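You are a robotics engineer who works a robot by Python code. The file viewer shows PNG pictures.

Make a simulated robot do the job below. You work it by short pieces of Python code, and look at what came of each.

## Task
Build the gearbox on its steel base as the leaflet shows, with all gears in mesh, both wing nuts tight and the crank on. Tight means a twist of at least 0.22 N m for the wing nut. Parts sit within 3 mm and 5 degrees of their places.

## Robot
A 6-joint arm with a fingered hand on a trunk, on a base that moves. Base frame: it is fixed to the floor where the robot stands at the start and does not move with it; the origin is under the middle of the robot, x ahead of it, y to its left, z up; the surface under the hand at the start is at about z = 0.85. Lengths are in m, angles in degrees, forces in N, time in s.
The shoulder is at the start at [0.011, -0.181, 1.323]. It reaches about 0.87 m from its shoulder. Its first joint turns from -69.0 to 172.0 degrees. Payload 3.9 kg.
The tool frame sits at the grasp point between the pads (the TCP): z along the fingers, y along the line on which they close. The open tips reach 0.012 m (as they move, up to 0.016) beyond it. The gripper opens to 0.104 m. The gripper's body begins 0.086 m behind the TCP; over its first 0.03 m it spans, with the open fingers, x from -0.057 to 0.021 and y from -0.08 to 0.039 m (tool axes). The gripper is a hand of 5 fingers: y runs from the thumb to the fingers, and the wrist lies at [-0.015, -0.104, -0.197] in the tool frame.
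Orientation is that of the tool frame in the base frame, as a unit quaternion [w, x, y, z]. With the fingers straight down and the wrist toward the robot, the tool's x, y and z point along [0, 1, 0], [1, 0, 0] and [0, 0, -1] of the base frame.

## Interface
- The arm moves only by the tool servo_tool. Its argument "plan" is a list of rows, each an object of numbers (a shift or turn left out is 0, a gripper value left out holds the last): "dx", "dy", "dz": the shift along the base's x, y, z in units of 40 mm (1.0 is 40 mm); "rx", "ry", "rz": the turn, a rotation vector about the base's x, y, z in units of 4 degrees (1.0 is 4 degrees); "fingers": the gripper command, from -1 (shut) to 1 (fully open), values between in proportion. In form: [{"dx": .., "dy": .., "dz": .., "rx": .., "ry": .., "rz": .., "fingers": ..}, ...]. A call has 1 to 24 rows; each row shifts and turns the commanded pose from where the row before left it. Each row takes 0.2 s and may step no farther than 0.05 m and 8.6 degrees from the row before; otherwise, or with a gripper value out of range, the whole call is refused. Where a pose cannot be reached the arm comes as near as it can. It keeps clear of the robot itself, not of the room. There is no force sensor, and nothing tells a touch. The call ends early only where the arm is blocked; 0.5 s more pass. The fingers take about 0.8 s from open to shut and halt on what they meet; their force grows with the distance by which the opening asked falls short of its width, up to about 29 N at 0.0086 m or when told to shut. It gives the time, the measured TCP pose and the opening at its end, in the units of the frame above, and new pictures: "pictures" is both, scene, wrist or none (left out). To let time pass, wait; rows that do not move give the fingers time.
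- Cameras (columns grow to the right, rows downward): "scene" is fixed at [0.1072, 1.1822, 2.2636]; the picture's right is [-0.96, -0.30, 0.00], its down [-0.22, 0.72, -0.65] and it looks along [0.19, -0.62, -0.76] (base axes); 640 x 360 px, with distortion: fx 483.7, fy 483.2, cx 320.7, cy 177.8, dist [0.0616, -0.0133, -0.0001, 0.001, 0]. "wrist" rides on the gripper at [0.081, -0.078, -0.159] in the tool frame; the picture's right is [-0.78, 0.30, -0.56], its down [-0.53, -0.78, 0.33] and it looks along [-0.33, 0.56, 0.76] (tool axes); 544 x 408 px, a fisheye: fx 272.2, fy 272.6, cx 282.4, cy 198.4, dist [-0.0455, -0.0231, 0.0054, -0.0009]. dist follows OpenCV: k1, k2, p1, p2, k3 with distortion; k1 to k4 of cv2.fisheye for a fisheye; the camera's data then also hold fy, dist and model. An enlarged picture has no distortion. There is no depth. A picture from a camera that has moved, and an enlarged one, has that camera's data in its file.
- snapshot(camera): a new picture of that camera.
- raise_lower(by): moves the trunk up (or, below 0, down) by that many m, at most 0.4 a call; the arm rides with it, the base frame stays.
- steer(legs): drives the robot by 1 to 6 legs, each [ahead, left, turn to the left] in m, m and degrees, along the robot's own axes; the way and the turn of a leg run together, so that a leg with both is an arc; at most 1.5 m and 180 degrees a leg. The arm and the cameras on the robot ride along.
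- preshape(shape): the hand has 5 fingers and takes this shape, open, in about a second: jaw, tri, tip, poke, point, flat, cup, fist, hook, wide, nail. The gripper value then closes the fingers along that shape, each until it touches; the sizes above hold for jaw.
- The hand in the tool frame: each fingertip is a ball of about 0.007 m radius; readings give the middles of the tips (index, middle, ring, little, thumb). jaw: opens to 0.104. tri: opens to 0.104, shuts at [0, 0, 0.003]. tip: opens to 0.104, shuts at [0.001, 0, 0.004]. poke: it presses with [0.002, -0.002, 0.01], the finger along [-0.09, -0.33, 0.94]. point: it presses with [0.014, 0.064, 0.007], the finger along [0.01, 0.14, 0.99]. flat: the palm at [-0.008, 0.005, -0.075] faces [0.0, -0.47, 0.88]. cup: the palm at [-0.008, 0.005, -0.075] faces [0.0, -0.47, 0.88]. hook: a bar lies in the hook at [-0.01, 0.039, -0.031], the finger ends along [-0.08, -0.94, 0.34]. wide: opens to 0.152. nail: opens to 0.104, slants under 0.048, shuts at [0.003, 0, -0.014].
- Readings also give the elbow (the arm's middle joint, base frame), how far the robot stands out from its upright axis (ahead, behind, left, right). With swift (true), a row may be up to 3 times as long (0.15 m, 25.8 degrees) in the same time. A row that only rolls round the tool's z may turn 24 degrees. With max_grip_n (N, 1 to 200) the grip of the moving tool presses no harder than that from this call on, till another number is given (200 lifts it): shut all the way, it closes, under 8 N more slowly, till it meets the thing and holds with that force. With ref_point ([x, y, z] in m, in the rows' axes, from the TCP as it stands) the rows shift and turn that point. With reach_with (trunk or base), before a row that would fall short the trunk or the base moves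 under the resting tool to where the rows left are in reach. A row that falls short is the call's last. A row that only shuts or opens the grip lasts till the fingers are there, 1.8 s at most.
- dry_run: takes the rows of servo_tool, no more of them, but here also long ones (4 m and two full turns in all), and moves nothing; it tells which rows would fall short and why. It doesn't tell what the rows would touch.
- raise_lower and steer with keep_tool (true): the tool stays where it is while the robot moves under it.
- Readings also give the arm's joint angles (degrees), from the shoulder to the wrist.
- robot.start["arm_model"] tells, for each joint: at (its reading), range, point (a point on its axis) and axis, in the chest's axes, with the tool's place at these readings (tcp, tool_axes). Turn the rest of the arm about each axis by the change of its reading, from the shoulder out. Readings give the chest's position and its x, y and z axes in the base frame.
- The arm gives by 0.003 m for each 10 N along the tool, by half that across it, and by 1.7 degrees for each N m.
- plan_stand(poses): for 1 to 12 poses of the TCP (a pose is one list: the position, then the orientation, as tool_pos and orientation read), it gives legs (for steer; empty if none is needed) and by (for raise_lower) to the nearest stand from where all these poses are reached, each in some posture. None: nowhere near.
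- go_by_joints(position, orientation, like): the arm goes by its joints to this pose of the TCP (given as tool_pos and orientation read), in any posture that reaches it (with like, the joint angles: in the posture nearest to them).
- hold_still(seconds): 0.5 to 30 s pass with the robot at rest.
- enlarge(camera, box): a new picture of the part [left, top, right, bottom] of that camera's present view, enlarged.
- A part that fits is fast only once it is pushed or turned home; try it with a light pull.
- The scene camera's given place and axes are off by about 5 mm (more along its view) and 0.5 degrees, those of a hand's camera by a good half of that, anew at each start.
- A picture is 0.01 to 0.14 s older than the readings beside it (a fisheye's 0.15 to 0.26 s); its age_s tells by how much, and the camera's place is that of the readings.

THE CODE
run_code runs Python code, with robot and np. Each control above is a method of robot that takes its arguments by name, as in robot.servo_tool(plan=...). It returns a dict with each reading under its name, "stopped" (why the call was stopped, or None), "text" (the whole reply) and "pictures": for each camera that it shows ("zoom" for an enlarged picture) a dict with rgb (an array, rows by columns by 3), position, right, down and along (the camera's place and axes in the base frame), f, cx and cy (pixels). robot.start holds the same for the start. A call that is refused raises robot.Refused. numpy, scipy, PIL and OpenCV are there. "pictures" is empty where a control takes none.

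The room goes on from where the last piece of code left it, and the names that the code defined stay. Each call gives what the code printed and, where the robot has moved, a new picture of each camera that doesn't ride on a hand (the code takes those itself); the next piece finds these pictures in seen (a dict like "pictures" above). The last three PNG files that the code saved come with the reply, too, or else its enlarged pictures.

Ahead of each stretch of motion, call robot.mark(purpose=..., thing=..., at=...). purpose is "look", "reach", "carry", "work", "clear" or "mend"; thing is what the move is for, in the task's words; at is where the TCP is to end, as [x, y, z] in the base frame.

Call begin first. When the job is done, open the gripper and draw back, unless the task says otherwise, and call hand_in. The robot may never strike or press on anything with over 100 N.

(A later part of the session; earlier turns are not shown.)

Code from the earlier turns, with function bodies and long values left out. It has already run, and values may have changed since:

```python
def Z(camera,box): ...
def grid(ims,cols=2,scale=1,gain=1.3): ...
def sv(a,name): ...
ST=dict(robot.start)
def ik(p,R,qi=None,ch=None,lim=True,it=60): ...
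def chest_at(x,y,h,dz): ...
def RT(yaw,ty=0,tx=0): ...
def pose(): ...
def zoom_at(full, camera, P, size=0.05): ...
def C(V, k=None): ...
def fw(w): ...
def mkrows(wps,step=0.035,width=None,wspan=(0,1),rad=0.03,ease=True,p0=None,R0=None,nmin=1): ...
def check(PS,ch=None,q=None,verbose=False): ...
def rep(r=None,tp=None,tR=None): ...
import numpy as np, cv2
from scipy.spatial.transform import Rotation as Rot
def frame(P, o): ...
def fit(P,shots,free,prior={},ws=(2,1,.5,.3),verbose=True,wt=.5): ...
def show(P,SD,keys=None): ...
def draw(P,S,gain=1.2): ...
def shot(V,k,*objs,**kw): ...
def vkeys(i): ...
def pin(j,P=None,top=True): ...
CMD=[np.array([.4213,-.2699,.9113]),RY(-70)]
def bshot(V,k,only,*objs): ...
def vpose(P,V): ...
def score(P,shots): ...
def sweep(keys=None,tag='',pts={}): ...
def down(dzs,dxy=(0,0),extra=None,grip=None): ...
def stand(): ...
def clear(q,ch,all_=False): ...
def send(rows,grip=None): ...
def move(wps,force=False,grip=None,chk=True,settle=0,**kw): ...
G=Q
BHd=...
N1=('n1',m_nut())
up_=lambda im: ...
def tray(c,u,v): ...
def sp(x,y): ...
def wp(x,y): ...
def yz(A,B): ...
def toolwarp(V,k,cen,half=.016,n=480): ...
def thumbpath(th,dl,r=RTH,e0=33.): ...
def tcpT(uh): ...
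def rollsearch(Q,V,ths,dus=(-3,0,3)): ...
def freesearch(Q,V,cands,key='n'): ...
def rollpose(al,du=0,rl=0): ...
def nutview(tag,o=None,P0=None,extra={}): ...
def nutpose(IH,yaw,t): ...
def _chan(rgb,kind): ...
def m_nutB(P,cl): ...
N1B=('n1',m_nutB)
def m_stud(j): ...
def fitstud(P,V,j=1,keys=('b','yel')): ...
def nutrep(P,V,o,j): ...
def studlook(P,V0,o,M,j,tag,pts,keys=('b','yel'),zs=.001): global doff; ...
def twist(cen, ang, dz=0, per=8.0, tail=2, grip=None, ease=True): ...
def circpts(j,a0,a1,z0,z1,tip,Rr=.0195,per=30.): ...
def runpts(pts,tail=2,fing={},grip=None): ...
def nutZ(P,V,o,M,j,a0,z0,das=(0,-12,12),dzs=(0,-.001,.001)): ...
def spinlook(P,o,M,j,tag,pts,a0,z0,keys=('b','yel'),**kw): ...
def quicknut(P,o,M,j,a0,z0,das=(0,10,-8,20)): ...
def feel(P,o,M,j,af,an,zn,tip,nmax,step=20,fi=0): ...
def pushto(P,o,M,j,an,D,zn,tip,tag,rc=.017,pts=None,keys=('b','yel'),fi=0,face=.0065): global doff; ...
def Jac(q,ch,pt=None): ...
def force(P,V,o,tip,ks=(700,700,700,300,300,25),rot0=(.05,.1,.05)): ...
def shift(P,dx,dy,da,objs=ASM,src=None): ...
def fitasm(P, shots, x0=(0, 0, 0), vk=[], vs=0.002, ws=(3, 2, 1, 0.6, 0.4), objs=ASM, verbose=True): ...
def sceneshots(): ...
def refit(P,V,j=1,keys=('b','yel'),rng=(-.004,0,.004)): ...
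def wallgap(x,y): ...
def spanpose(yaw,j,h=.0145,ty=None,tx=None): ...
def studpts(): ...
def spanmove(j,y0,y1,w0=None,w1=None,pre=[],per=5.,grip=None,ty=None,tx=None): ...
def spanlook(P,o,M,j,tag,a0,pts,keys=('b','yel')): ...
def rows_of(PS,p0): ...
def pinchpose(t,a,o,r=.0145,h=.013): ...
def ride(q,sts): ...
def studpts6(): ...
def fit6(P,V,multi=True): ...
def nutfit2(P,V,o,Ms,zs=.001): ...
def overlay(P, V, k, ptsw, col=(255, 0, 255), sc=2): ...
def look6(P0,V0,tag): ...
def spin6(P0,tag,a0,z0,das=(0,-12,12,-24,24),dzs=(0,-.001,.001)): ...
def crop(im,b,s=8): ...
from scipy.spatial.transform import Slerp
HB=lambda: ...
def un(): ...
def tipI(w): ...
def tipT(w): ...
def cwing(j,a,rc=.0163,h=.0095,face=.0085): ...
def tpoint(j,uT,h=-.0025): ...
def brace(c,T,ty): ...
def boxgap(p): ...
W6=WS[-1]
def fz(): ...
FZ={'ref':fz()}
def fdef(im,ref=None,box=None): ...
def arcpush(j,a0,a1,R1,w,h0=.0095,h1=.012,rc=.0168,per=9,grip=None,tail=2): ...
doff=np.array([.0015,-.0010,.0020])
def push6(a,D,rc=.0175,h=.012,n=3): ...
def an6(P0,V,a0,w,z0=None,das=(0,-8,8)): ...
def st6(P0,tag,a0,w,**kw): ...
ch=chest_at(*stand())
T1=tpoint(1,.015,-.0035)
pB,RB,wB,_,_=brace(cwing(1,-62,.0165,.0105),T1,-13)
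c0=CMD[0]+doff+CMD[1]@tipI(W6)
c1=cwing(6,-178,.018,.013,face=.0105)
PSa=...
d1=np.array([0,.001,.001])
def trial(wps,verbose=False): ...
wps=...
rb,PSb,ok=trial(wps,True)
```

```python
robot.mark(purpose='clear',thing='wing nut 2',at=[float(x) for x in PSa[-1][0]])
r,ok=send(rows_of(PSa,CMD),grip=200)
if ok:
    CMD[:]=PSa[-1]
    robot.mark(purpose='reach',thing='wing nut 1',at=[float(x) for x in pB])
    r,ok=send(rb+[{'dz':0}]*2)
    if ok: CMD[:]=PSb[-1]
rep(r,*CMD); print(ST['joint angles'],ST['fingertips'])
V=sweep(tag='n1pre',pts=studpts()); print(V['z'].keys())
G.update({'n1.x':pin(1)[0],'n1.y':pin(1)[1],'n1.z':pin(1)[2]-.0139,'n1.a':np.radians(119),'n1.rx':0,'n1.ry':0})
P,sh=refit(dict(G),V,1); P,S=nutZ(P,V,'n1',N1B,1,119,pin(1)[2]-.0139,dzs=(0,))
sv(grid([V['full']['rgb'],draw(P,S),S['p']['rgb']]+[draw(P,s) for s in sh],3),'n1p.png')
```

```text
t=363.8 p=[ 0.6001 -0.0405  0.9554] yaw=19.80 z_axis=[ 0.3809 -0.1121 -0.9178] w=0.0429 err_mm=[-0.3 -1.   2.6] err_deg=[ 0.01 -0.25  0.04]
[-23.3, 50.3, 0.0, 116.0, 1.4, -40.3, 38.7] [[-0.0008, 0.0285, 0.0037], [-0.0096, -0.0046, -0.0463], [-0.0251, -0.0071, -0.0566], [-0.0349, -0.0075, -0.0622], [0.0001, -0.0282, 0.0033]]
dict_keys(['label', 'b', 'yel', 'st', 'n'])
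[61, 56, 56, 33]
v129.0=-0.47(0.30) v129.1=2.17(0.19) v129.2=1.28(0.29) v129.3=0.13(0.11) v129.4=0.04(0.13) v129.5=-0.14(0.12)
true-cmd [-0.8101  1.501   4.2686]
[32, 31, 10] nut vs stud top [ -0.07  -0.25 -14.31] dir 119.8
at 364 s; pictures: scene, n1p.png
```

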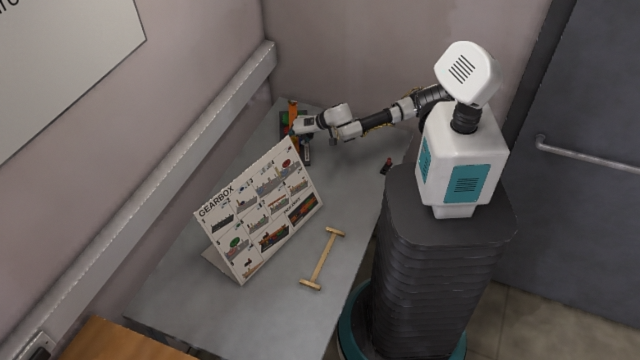

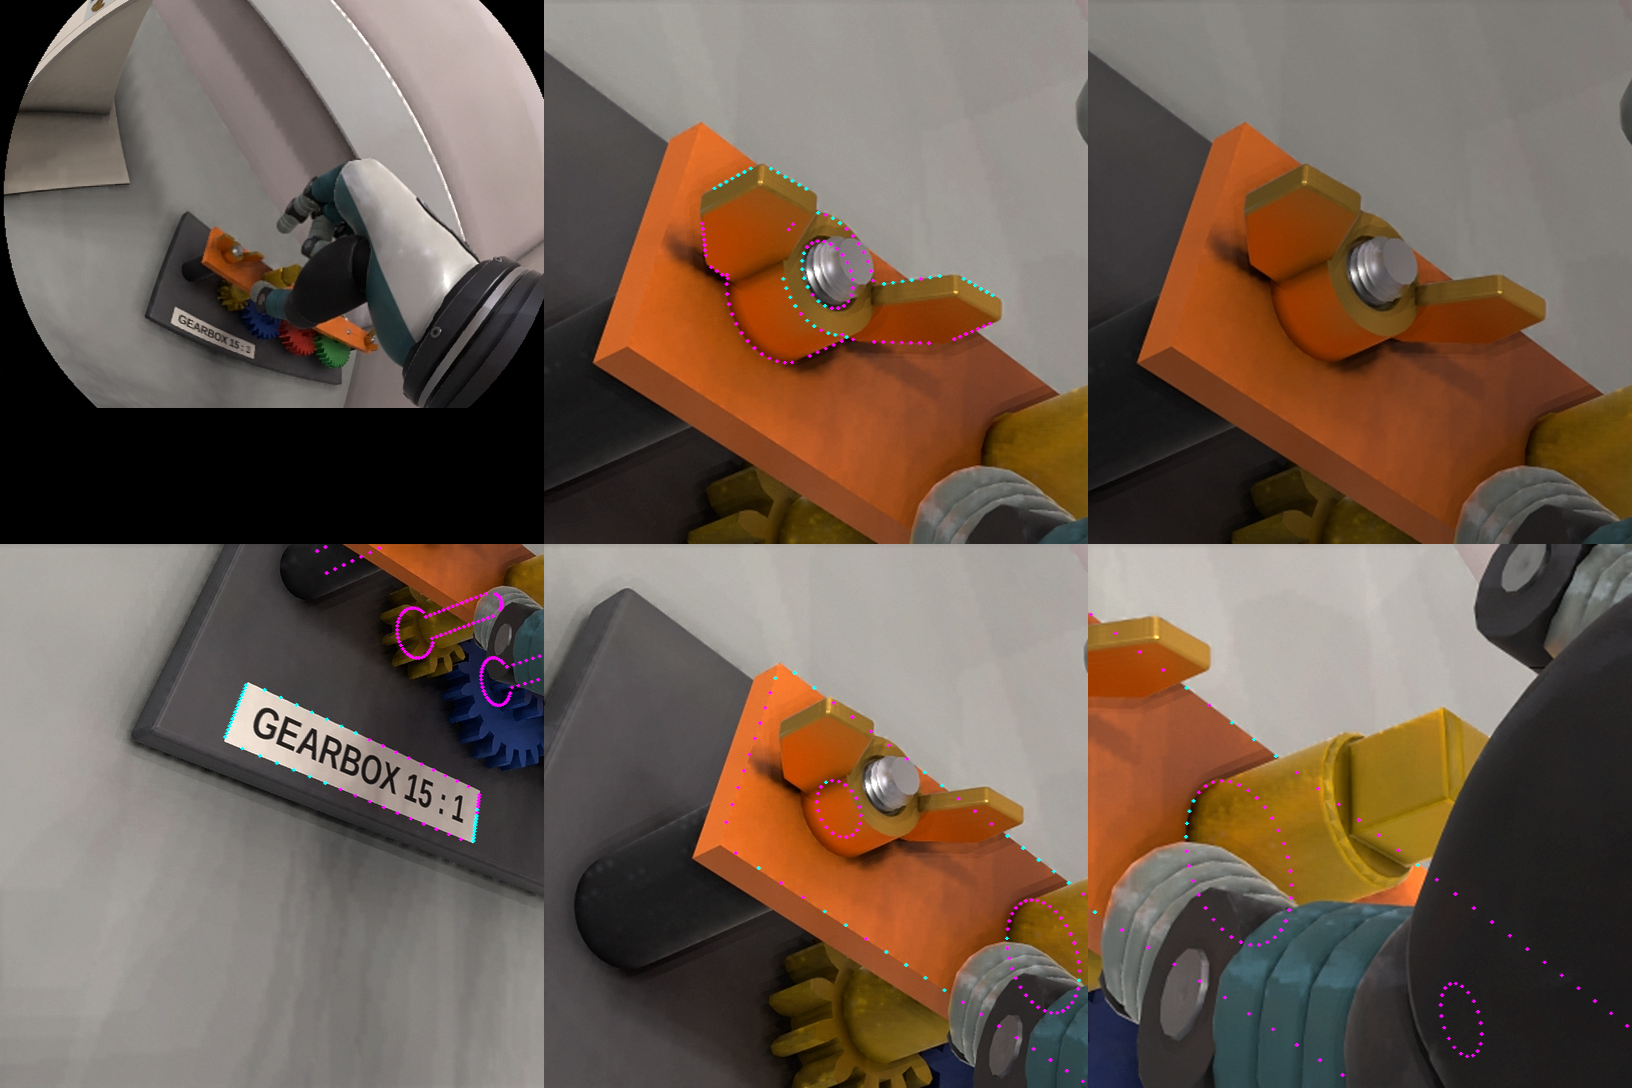

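```python
Pg,Vg=dict(P),V; doff=np.array([-.0007,.0013,.0036])
pB,RB,wB,_,_=brace(cwing(1,-62,.0165,.0105),T1,-13)
r=move([(pB-doff,RB)],step=.009,width=.031,wspan=(.6,1),settle=2)
def st1(P0,tag,a0,das=(0,-8,8)):
    V=sweep(tag=tag,pts=studpts()); FZ[V['id']]=fz(); Q=dict(P0); vk=vkeys(V['id'])
    for i in range(3): Q[vk[i]]=float((CMD[0]+doff-V['pose'][0])[i])
    Q,sh=fitstud(Q,V,1,('b',)); Q,S=nutZ(Q,V,'n1',N1B,1,a0,pin(1)[2]-.0141,das=das,dzs=(0,)); tp,Rv=vpose(Q,V); t,Rn=frame(Q,'n1'); u,n=un()
    ft=np.array(ST['fingertips']); I_=tp+Rv@(ft[0]+[-.0015,-.001,.0005]); T_=tp+Rv@(ft[4]+[-.002,-.001,.0005]); dT=T_-np.r_[pin(1)[:2],HB()]
    print('read-cmd',np.round((pose()[0]-CMD[0])*1e3,1),'index in nut',np.round(Rn.T@(I_-t)*1e3,1),'thumb u,n,h',np.round([dT@u*1e3,dT@n*1e3,dT[2]*1e3],1),ft[0],ft[4],ST['width'])
    zz=zoom_at(C(V),'wrist',(I_+T_)/2+[0,0,.006],.035)
    sv(grid([draw(Q,S),zz['rgb'],V['full']['rgb']]+[draw(Q,s) for s in sh],3,gain=1.1),'a%d.png'%V['id']); return Q,V
P,V=st1(Pg,'n1at',-60.2)
```

```text
check: err 0.0000 margin 29 maxstep 3 (0.077, 'wall:elbow') [-21.  40.   0. 109.  -6. -33.  36.]
t=365.4 p=[ 0.601  -0.0406  0.9219] yaw=17.44 z_axis=[ 0.4225 -0.0998 -0.9008] w=0.0288 err_mm=[-0.1 -0.8  1.7] err_deg=[ 0.11  0.08 -0.05]
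fit: 44/0.07 20/0.39
v130.0=-0.89(0.36) v130.1=3.19(0.25) v130.2=4.71(0.38) v130.3=0.03(0.12) v130.4=-0.01(0.14) v130.5=-0.02(0.13) bq.x=620.47(0.26) bq.y=-71.69(0.23) bs.a=23.00(0.57)
true-cmd [-1.8393  2.1752  6.1665]
[31, 30, 29] nut vs stud top [ -0.05  -0.15 -14.34] dir -60.5
read-cmd [-0.1 -0.8  1.7] index in nut [15.1 11.4 13.6] thumb u,n,h [13.2 28.9 -0.7] [0.0007 0.0223 0.0041] [ 0.0002 -0.0224  0.0018] 0.0288
at 365 s; pictures: scene, a130.png
```

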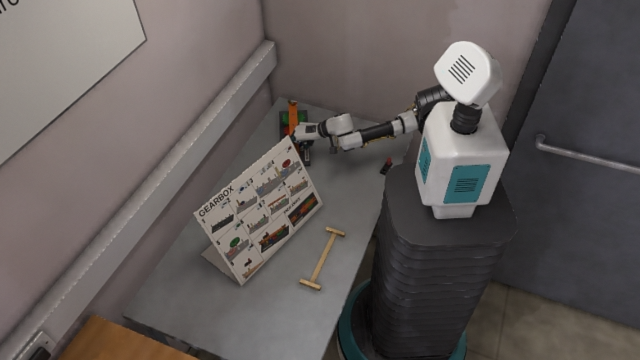

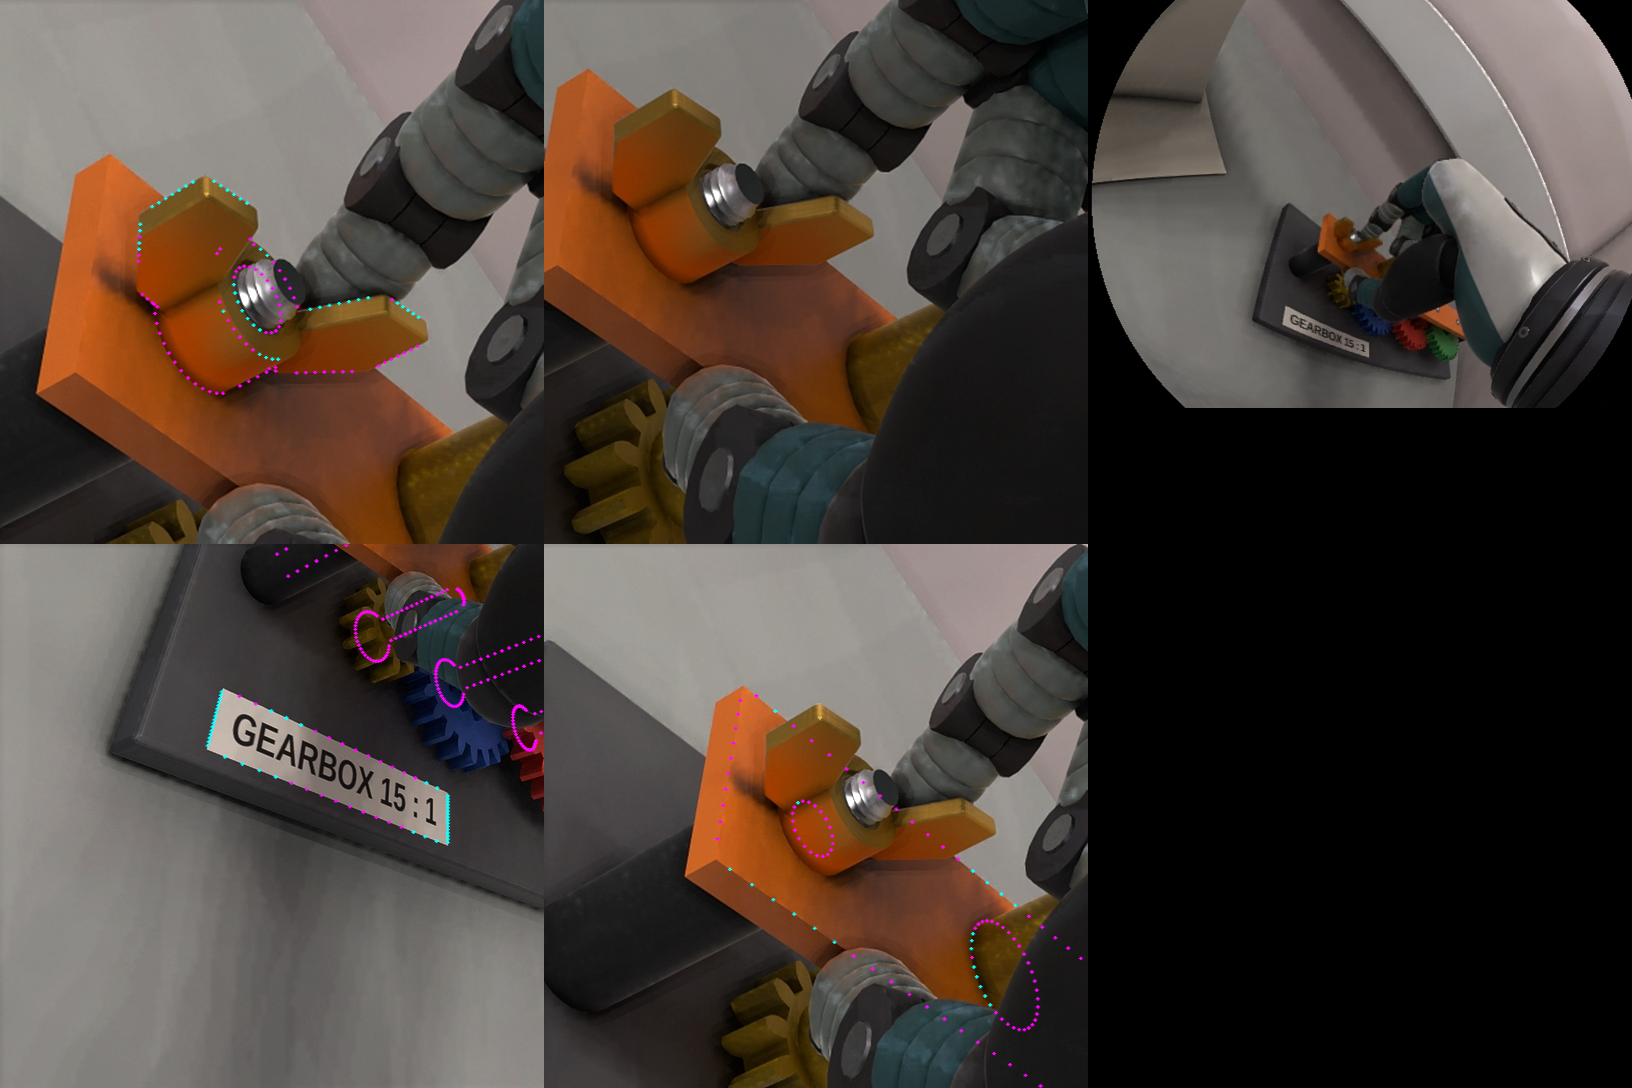

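```python
def depthfit(P,V,o='n1',Ms=None,j=1):
    Q=dict(P); vk=vkeys(V['id']); Q.update({o+'.x':pin(j)[0],o+'.y':pin(j)[1],o+'.z':HB()+.0002})
    Ss=[shot(V,'n',M) for M in (Ms or [N1,N1B])]
    Q,SD=fit(Q,Ss,vk[:3]+[o+'.a'],{},ws=(1.5,1,.6,.4,.3)); show(Q,SD); score(Q,Ss); print('true-cmd',(vpose(Q,V)[0]-CMD[0])*1e3,'true-read',(vpose(Q,V)[0]-np.array(V['st']['tool_pos']))*1e3)
    return Q,Ss
Q,Ss=depthfit(P,V)
Q2,Ss2=depthfit(Pg,Vg)
print(HB()-pin(1)[2])
sv(grid([draw(Q,Ss[0]),draw(Q,Ss[1]),draw(Q,shot(V,'b',BHd)),draw(Q,bshot(V,'label',['label']))],2),'df.png')
```

```text
fit: 52/0.24 32/0.30
v130.0=-0.94(0.68) v130.1=3.39(0.22) v130.2=4.81(0.42) n1.a=-60.45(0.22)
true-cmd [-1.8901  2.3801  6.2619] true-read [-1.8102  3.1907  4.5871]
fit: 52/0.22 32/0.17
v129.0=0.03(0.67) v129.1=2.31(0.22) v129.2=0.94(0.60) n1.a=119.87(0.21)
true-cmd [-1.0101  1.9385 36.5203] true-read [-0.0303  2.6491  1.3454]
-0.014483896507611838
at 365 s; pictures: df.png
```

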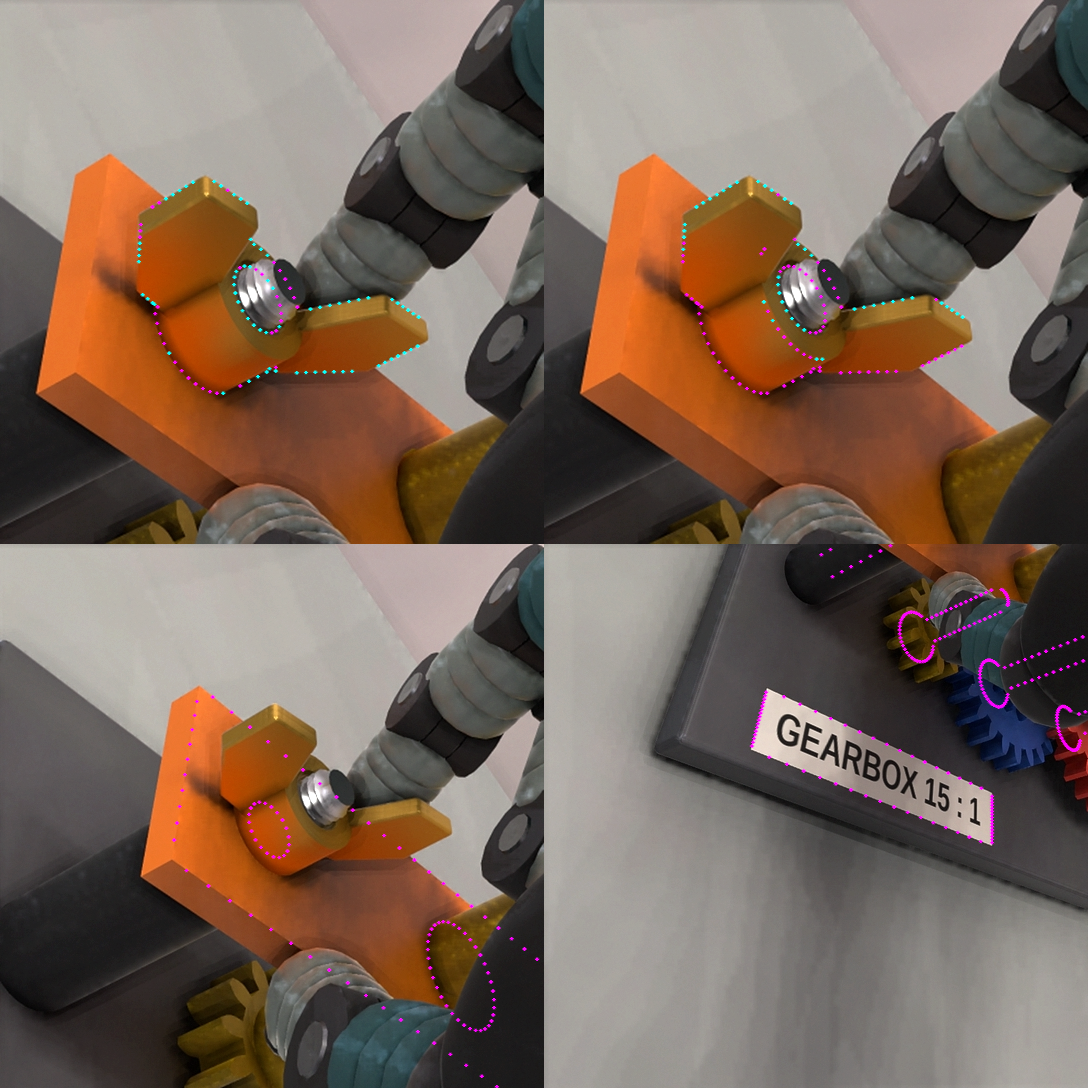

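```python
Pg,Vg=dict(P),V; doff=np.array([-.0018,.0022,.0060]); u,n=un()
dxy=(.0019*u)[:2]
robot.mark(purpose='work',thing='wing nut 1',at=[float(x) for x in CMD[0]+np.r_[dxy,-.0027]])
r=down([-.0015,-.0012],dxy=tuple(float(x) for x in dxy),extra=[{'fingers':fw(.024)},{'fingers':-1},{'dz':0},{'dz':0}],grip=12)
P,V=st1(Pg,'n1sq12',-61)
```

```text
t=368.2 p=[ 0.5967 -0.0437  0.9226] yaw=17.37 z_axis=[ 0.4217 -0.1017 -0.901 ] w=0.0141 err_mm=[-5.1 -2.1  5.1] err_deg=[ 0.03  0.13 -0.14]
fit: 40/0.35 3/0.22
v131.0=-0.51(0.43) v131.1=0.64(0.30) v131.2=-1.96(0.53) v131.3=-0.05(0.12) v131.4=-0.01(0.15) v131.5=-0.07(0.13) bq.x=620.52(0.28) bq.y=-71.71(0.25) bs.a=23.00(0.57)
true-cmd [-5.3375  3.2096  9.4527]
[26, 22, 17] nut vs stud top [  0.     0.02 -15.32] dir -67.1
read-cmd [-5.1 -2.1  5.1] index in nut [14.1  8.2 13.8] thumb u,n,h [14.1 22.9  2.3] [0.     0.0201 0.0049] [-0.0005 -0.0132  0.0032] 0.0141
at 369 s; pictures: scene, a131.png
```

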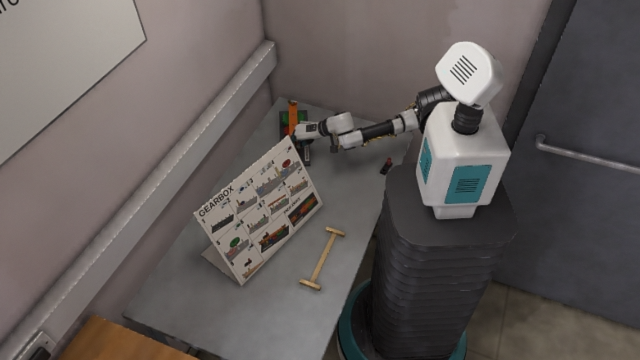

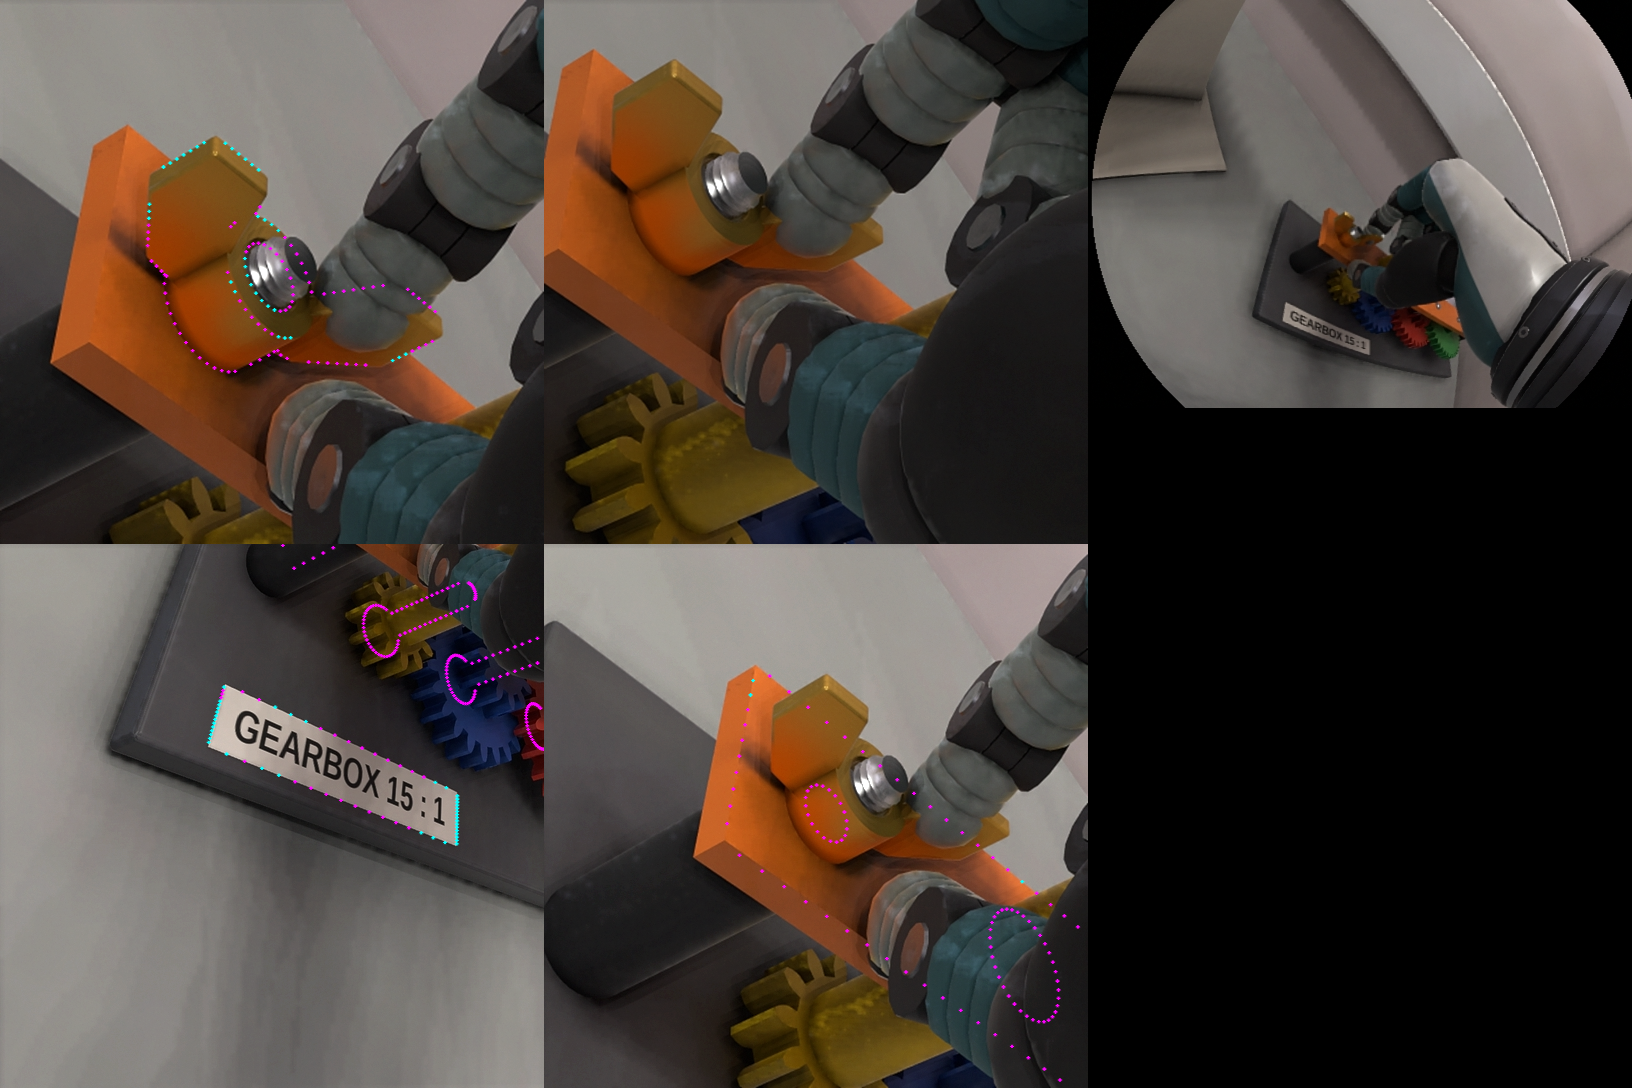

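```python
Pg,Vg=dict(P),V; Q,Ss=depthfit(P,V)
d=CMD[1][:,2]*.003+u*.001
rows=[dict(dx=float(d[0]/2/.04),dy=float(d[1]/2/.04),dz=float(d[2]/2/.04))]*2
r,ok=send(rows+[{'dz':0}]); 
if ok: CMD[0]=CMD[0]+d
rep(r,*CMD)
r,ok=send([{'fingers':-1},{'dz':0},{'dz':0}],grip=18); rep(r,*CMD)
doff=pose()[0]-CMD[0]+np.array([-.001,.004,.003])
P,V=st1(Pg,'n1sq18',-74); Q,Ss=depthfit(P,V)
```

```text
fit: 50/0.55 29/0.34
v131.0=-1.02(0.75) v131.1=0.79(0.25) v131.2=-0.55(0.50) n1.a=-67.48(0.33)
true-cmd [-5.8556  3.3586 10.8606] true-read [-0.8041  5.4919  5.7857]
time: 369.9
tool_pos: [0.5998, -0.0397, 0.9279]
orientation: [0.204, 0.577, 0.786, 0.085]
width: 0.0089
shape: tip
fingertips: [[0.0014, 0.0123, 0.0024], [-0.0096, -0.0026, -0.0584], [-0.0245, -0.0048, -0.0654], [-0.0374, -0.0051, -0.0693], [0.0004, 0.0008, 0.0001]]
joint angles: [-22.1, 42.2, 0.0, 111.2, -5.4, -35.4, 37.8]
elbow: [0.1449, -0.1864, 1.0883]
joints allow a turn about the tool's z of: [140.0, -130.0]
trunk travel left (down, up): [-0.425, 0.032]
robot x, y, heading: [0.0559, 0.2086, 20.7]
stands out: [0.452, 0.305, 0.292, 0.481]
chest position: [0.0253, 0.1969, 1.3228]
chest axes: [[0.9346, 0.3556, -0.0022], [-0.3556, 0.9347, 0.0026], [0.0029, -0.0016, 1.0]]
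stopped in row 1: the arm was blocked; the commanded pose is now the measured one
t=369.9 p=[ 0.5998 -0.0397  0.9279] yaw=17.44 z_axis=[ 0.419  -0.1018 -0.9023] w=0.0089 err_mm=[0. 0. 0.] err_deg=[0. 0. 0.] STOPPED stopped in row 1: the arm was blocked; the commanded pose is now the measured one
t=371.0 p=[ 0.6007 -0.0405  0.9288] yaw=17.01 z_axis=[ 0.4227 -0.1067 -0.9   ] w=0.0092 err_mm=[ 0.9 -0.8  0.9] err_deg=[-0.11 -0.29 -0.43]
fit: 12/0.11 16/0.10
v132.0=1.58(1.42) v132.1=2.71(0.94) v132.2=6.09(1.12) v132.3=-0.03(0.14) v132.4=-0.01(0.15) v132.5=0.01(0.14) bq.x=620.53(0.30) bq.y=-71.78(0.30) bs.a=23.00(0.57)
true-cmd [1.521  2.5374 6.6133]
[1, 0, 0] nut vs stud top [  0.     0.   -12.04] dir -74.0
read-cmd [ 0.9 -0.8  0.9] index in nut [ 6.   4.9 14.8] thumb u,n,h [12.2  5.5 18.7] [0.0076 0.0101 0.0024] [ 0.0012  0.0016 -0.001 ] 0.0092
fit: 12/0.42 4/0.70
v132.0=17.71(1.32) v132.1=-2.22(0.46) v132.2=-5.28(0.95) n1.a=-78.32(0.83)
true-cmd [17.6465 -2.3859 -4.7568] true-read [16.7465 -1.5859 -5.6568]
at 371 s; pictures: scene, a132.png
```

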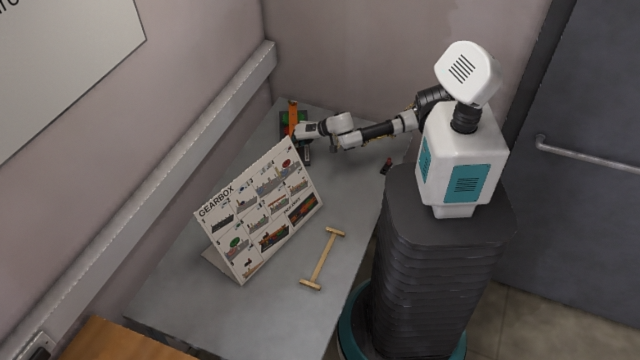

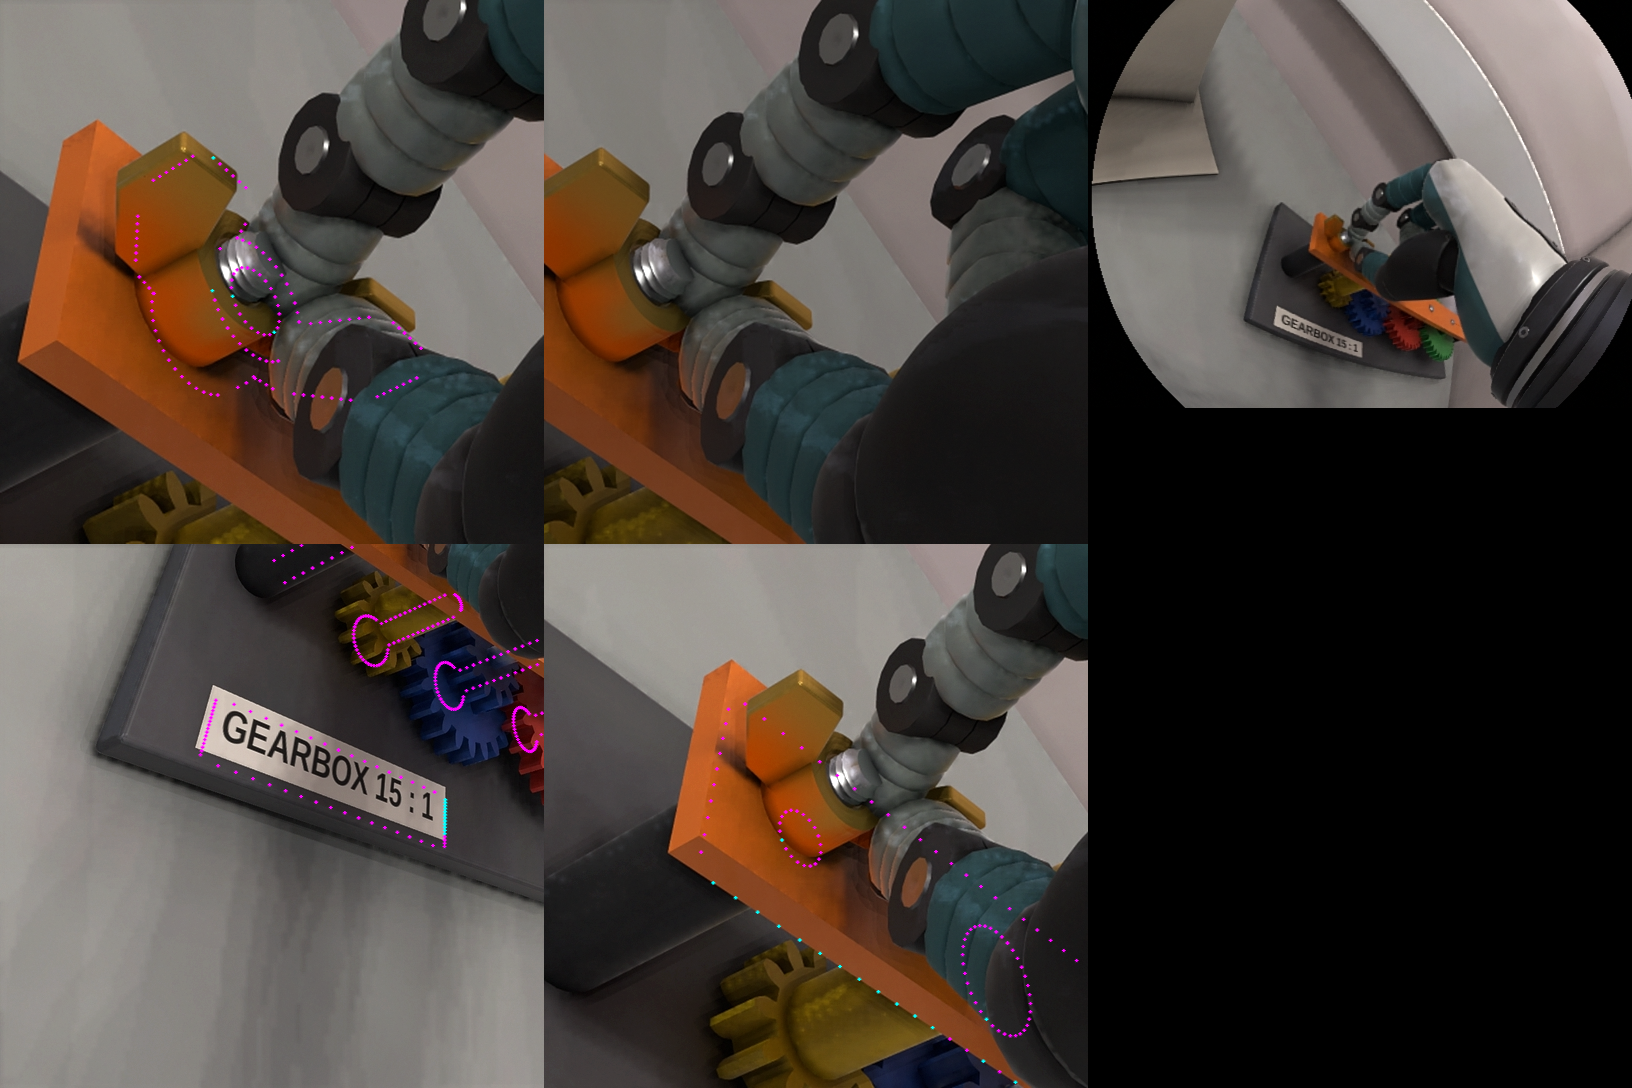

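```python
sc3=robot.snapshot(camera='scene')['pictures']['scene']
za=zoom_at(sc3,'scene',[0.61,-0.08,0.93],0.12); sv(za['rgb'],'c1.png')
Q=dict(G); 
Q,sh=refit(Q,V,1,keys=('b',),rng=(-.008,-.004,0,.004,.008)); Q,S=nutZ(Q,V,'n1',N1B,1,-68,pin(1)[2]-.0141,das=(0,-8,8),dzs=(0,))
print('true-read',(vpose(Q,V)[0]-pose()[0])*1e3)
sv(grid([draw(Q,S)]+[draw(Q,s) for s in sh],3,gain=1.1),'c2.png')
zz=Z('wrist',[200,190,400,390]); sv(zz['rgb'],'c3.png')
```

```text
[41, 36, 35, 28]
v132.0=2.59(0.48) v132.1=-1.76(0.34) v132.2=2.24(0.67) v132.3=-0.03(0.14) v132.4=-0.00(0.15) v132.5=-0.02(0.15)
true-cmd [ 2.5259 -1.9235  2.7631]
[22, 22, 20] nut vs stud top [  0.    -0.01 -14.39] dir -67.5
true-read [ 1.6259 -1.1235  1.8631]
at 371 s; pictures: c1.png, c2.png, c3.png
```

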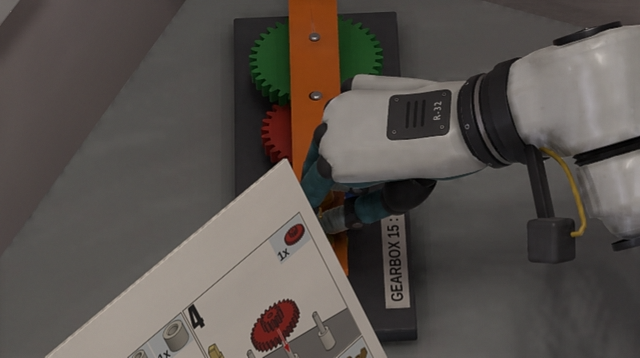

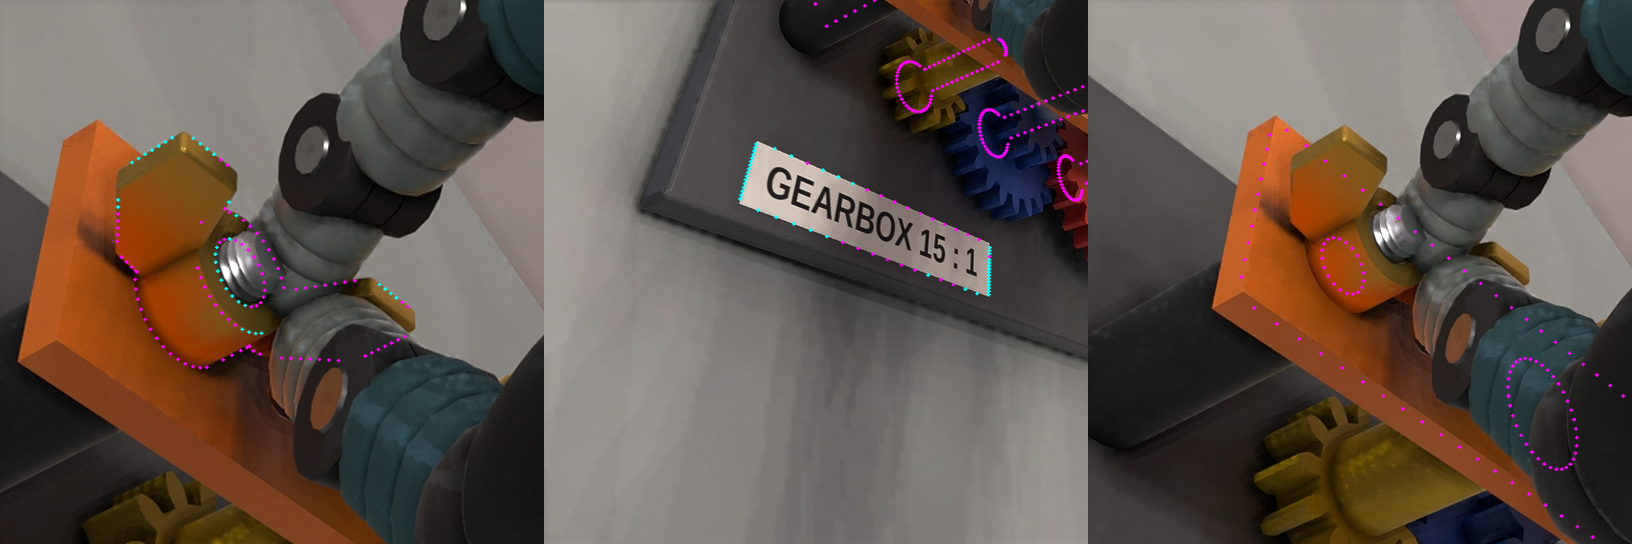

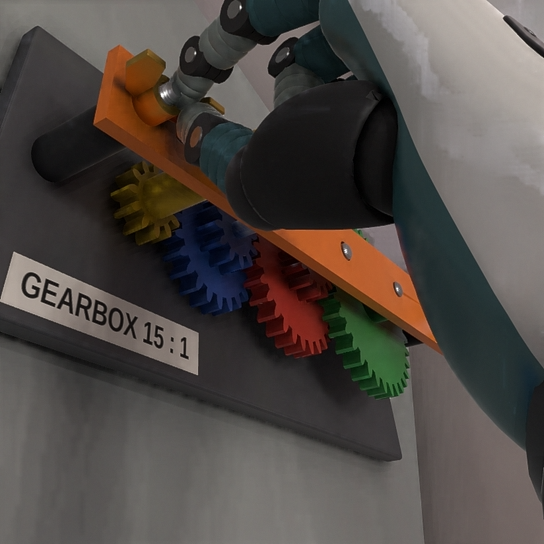

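```python
Pg,Vg=dict(Q),V; doff=np.array([-.0005,.0012,.0050])
T1=tpoint(1,.016,-.0055); pB,RB,wB,yw,tl=brace(cwing(1,-67.5,.0172,.0095,face=.011),T1,-13); print(pB,wB,yw,tl,(pB-doff-CMD[0])*1e3)
robot.mark(purpose='mend',thing='wing nut 1',at=[float(x) for x in pB])
p0,R0_=CMD[0].copy(),CMD[1].copy(); sl=Slerp([0,1],Rot.from_matrix([R0_,RB])); pe=pB-doff
PS=[(p0,R0_),(p0+[0,0,.0015],R0_),(np.r_[(p0[:2]+pe[:2])/2,p0[2]+.001],sl(.5).as_matrix()),(np.r_[pe[:2],p0[2]-.002],RB),(np.r_[pe[:2],(p0[2]+pe[2])/2-.001],RB),(pe+[0,0,.0015],RB),(pe,RB)]
assert check(PS); rows=rows_of(PS,CMD)
for i,w_ in {0:.014,1:.026,2:.035}.items(): rows[i]['fingers']=fw(w_)
r,ok=send(rows+[{'dz':0}]*2)
if ok: CMD[:]=PS[-1]
rep(r,*CMD)
P,V=st1(Pg,'n1at2',-67.5); Q,Ss=depthfit(P,V)
def tipsrep(P,V,w):
    tp,Rv=vpose(P,V); t,Rn=frame(P,'n1'); u,n=un(); dT=tp+Rv@tipT(w)-np.r_[pin(1)[:2],HB()]
    print('nominal index in nut',np.round(Rn.T@(tp+Rv@tipI(w)-t)*1e3,1),'thumb u,n,h',np.round([dT@u*1e3,dT@n*1e3,dT[2]*1e3],1))
tipsrep(Q,V,.035); tipsrep(Q,V,wB)
```

```text
[ 0.6013 -0.0395  0.9223] 0.02496700374094262 19.343751519840847 22.763422258539194 [  1.992   -1.0022 -10.5829]
check: err 0.0000 margin 33 maxstep 1 (0.077, 'table:wrist') [-21.  39.   0. 108.  -8. -33.  38.]
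t=373.4 p=[ 0.6012 -0.0393  0.918 ] yaw=16.87 z_axis=[ 0.4328 -0.1028 -0.8956] w=0.0351 err_mm=[-0.6  1.4  0.7] err_deg=[-0.04  0.16  0.35]
fit: 0/0.00 23/0.07
v133.0=0.38(1.50) v133.1=1.91(0.59) v133.2=4.15(1.18) v133.3=-0.00(0.14) v133.4=-0.00(0.15) v133.5=0.00(0.14) bq.x=620.54(0.30) bq.y=-71.79(0.30) bs.a=23.00(0.57)
true-cmd [0.3003 2.3749 5.6466]
[3, 2, 1] nut vs stud top [ -0.01  -0.03 -16.11] dir -65.8
read-cmd [-0.6  1.4  0.7] index in nut [16.7 17.3 13.3] thumb u,n,h [15.5 28.5 -6.5] [0.0002 0.025  0.0042] [-0.0002 -0.0252  0.0031] 0.0351
fit: 9/1.77 4/1.13
v133.0=10.15(4.33) v133.1=-1.20(1.43) v133.2=-3.24(2.47) n1.a=-62.36(1.72)
true-cmd [10.0702 -0.7285 -1.7501] true-read [10.6621 -2.1307 -2.433 ]
nominal index in nut [25.2 22.6  4.2] thumb u,n,h [ 21.7  19.8 -13.8]
nominal index in nut [24.6 18.1  2.2] thumb u,n,h [ 21.8  15.2 -11.8]
at 374 s; pictures: scene, a133.png
```

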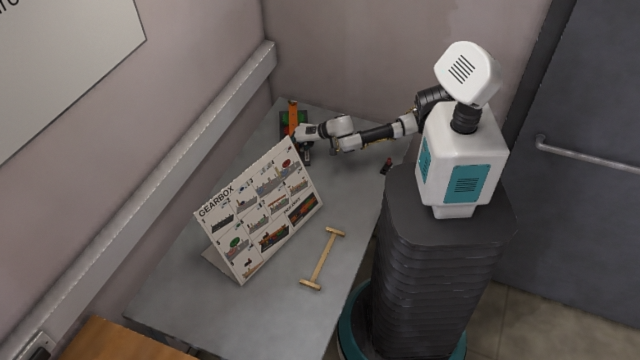

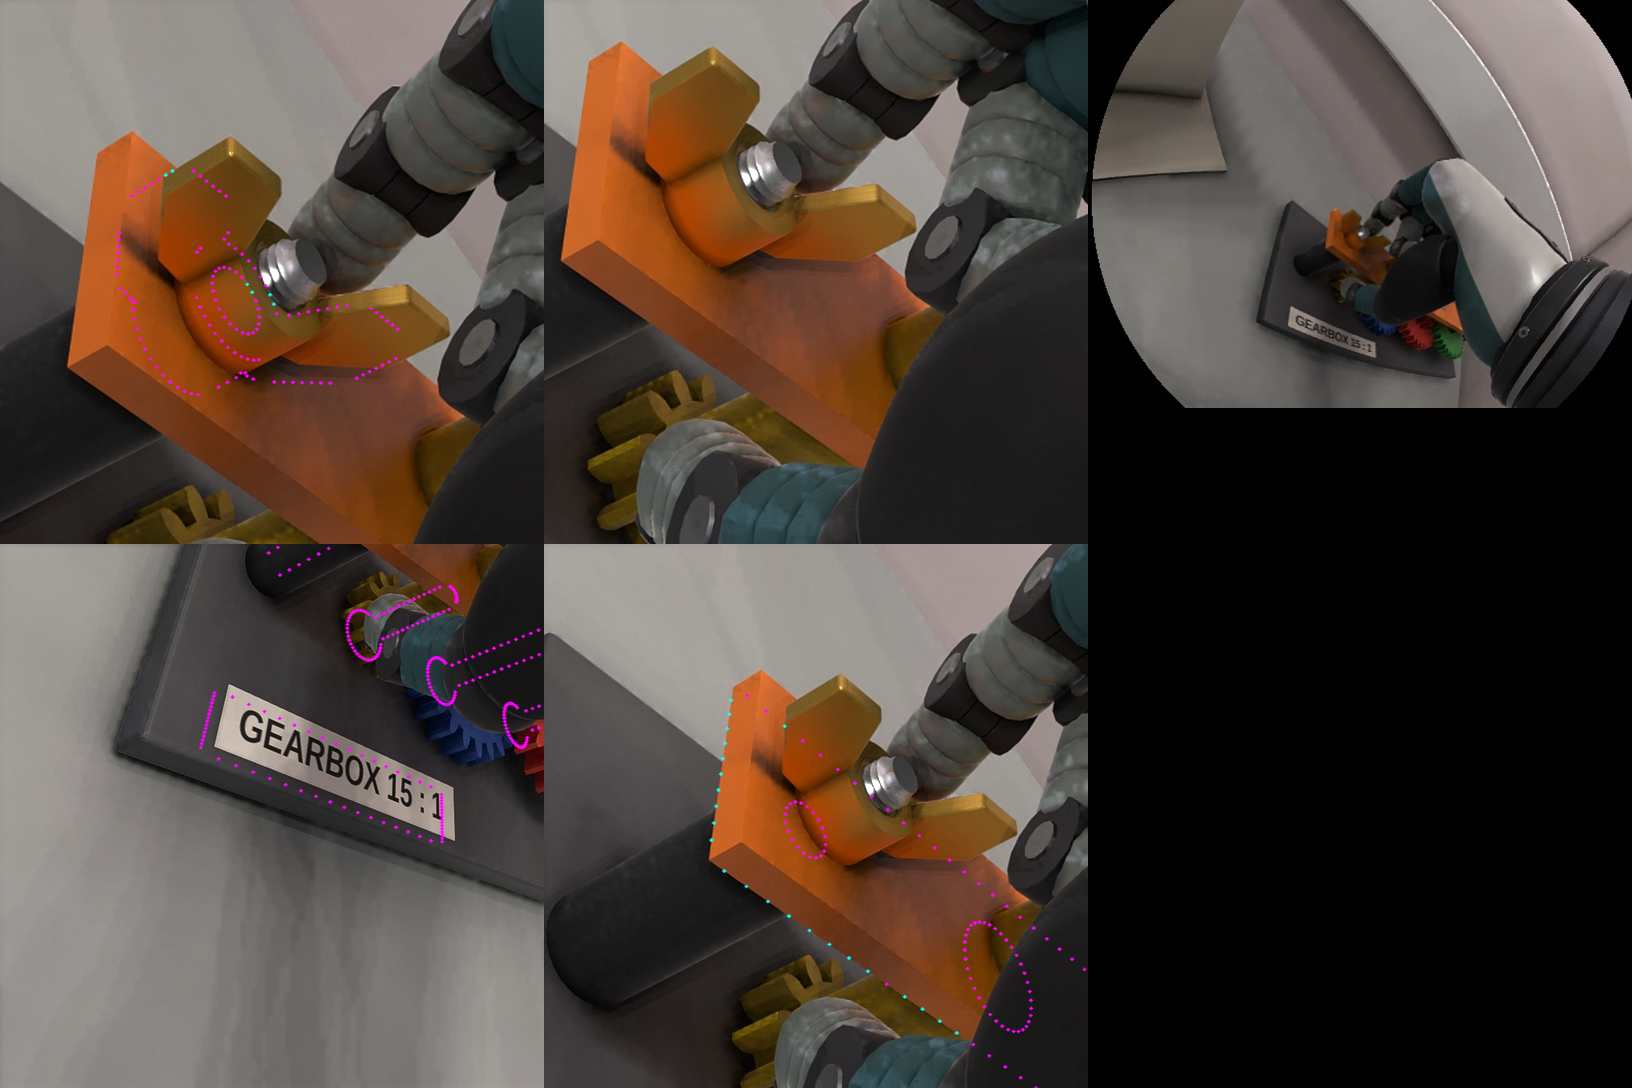

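```python
Q,sh=refit(dict(G),V,1,keys=('b',),rng=(-.004,0,.004)); Q,S=nutZ(Q,V,'n1',N1B,1,-67.5,pin(1)[2]-.0141,das=(0,-8,8),dzs=(0,))
Q,Ss=depthfit(Q,V); tipsrep(Q,V,.035); tipsrep(Q,V,wB)
sv(grid([draw(Q,Ss[0])]+[draw(Q,s) for s in sh],3,gain=1.1),'c4.png')
```

```text
[48, 44, 43, 35]
v133.0=-0.11(0.42) v133.1=2.34(0.32) v133.2=-0.64(0.51) v133.3=0.02(0.13) v133.4=0.00(0.15) v133.5=-0.03(0.13)
true-cmd [-0.1876  2.8079  0.8572]
[31, 30, 23] nut vs stud top [ -0.02  -0.08 -14.69] dir -67.6
fit: 52/0.28 37/0.22
v133.0=-0.17(0.71) v133.1=2.45(0.24) v133.2=-0.22(0.40) n1.a=-67.46(0.29)
true-cmd [-0.2438  2.9161  1.2784] true-read [0.3482 1.5139 0.5955]
nominal index in nut [15.8 16.7  7.2] thumb u,n,h [ 14.6  28.2 -10.7]
nominal index in nut [15.6 12.   5.3] thumb u,n,h [14.7 23.5 -8.8]
at 374 s; pictures: c4.png
```

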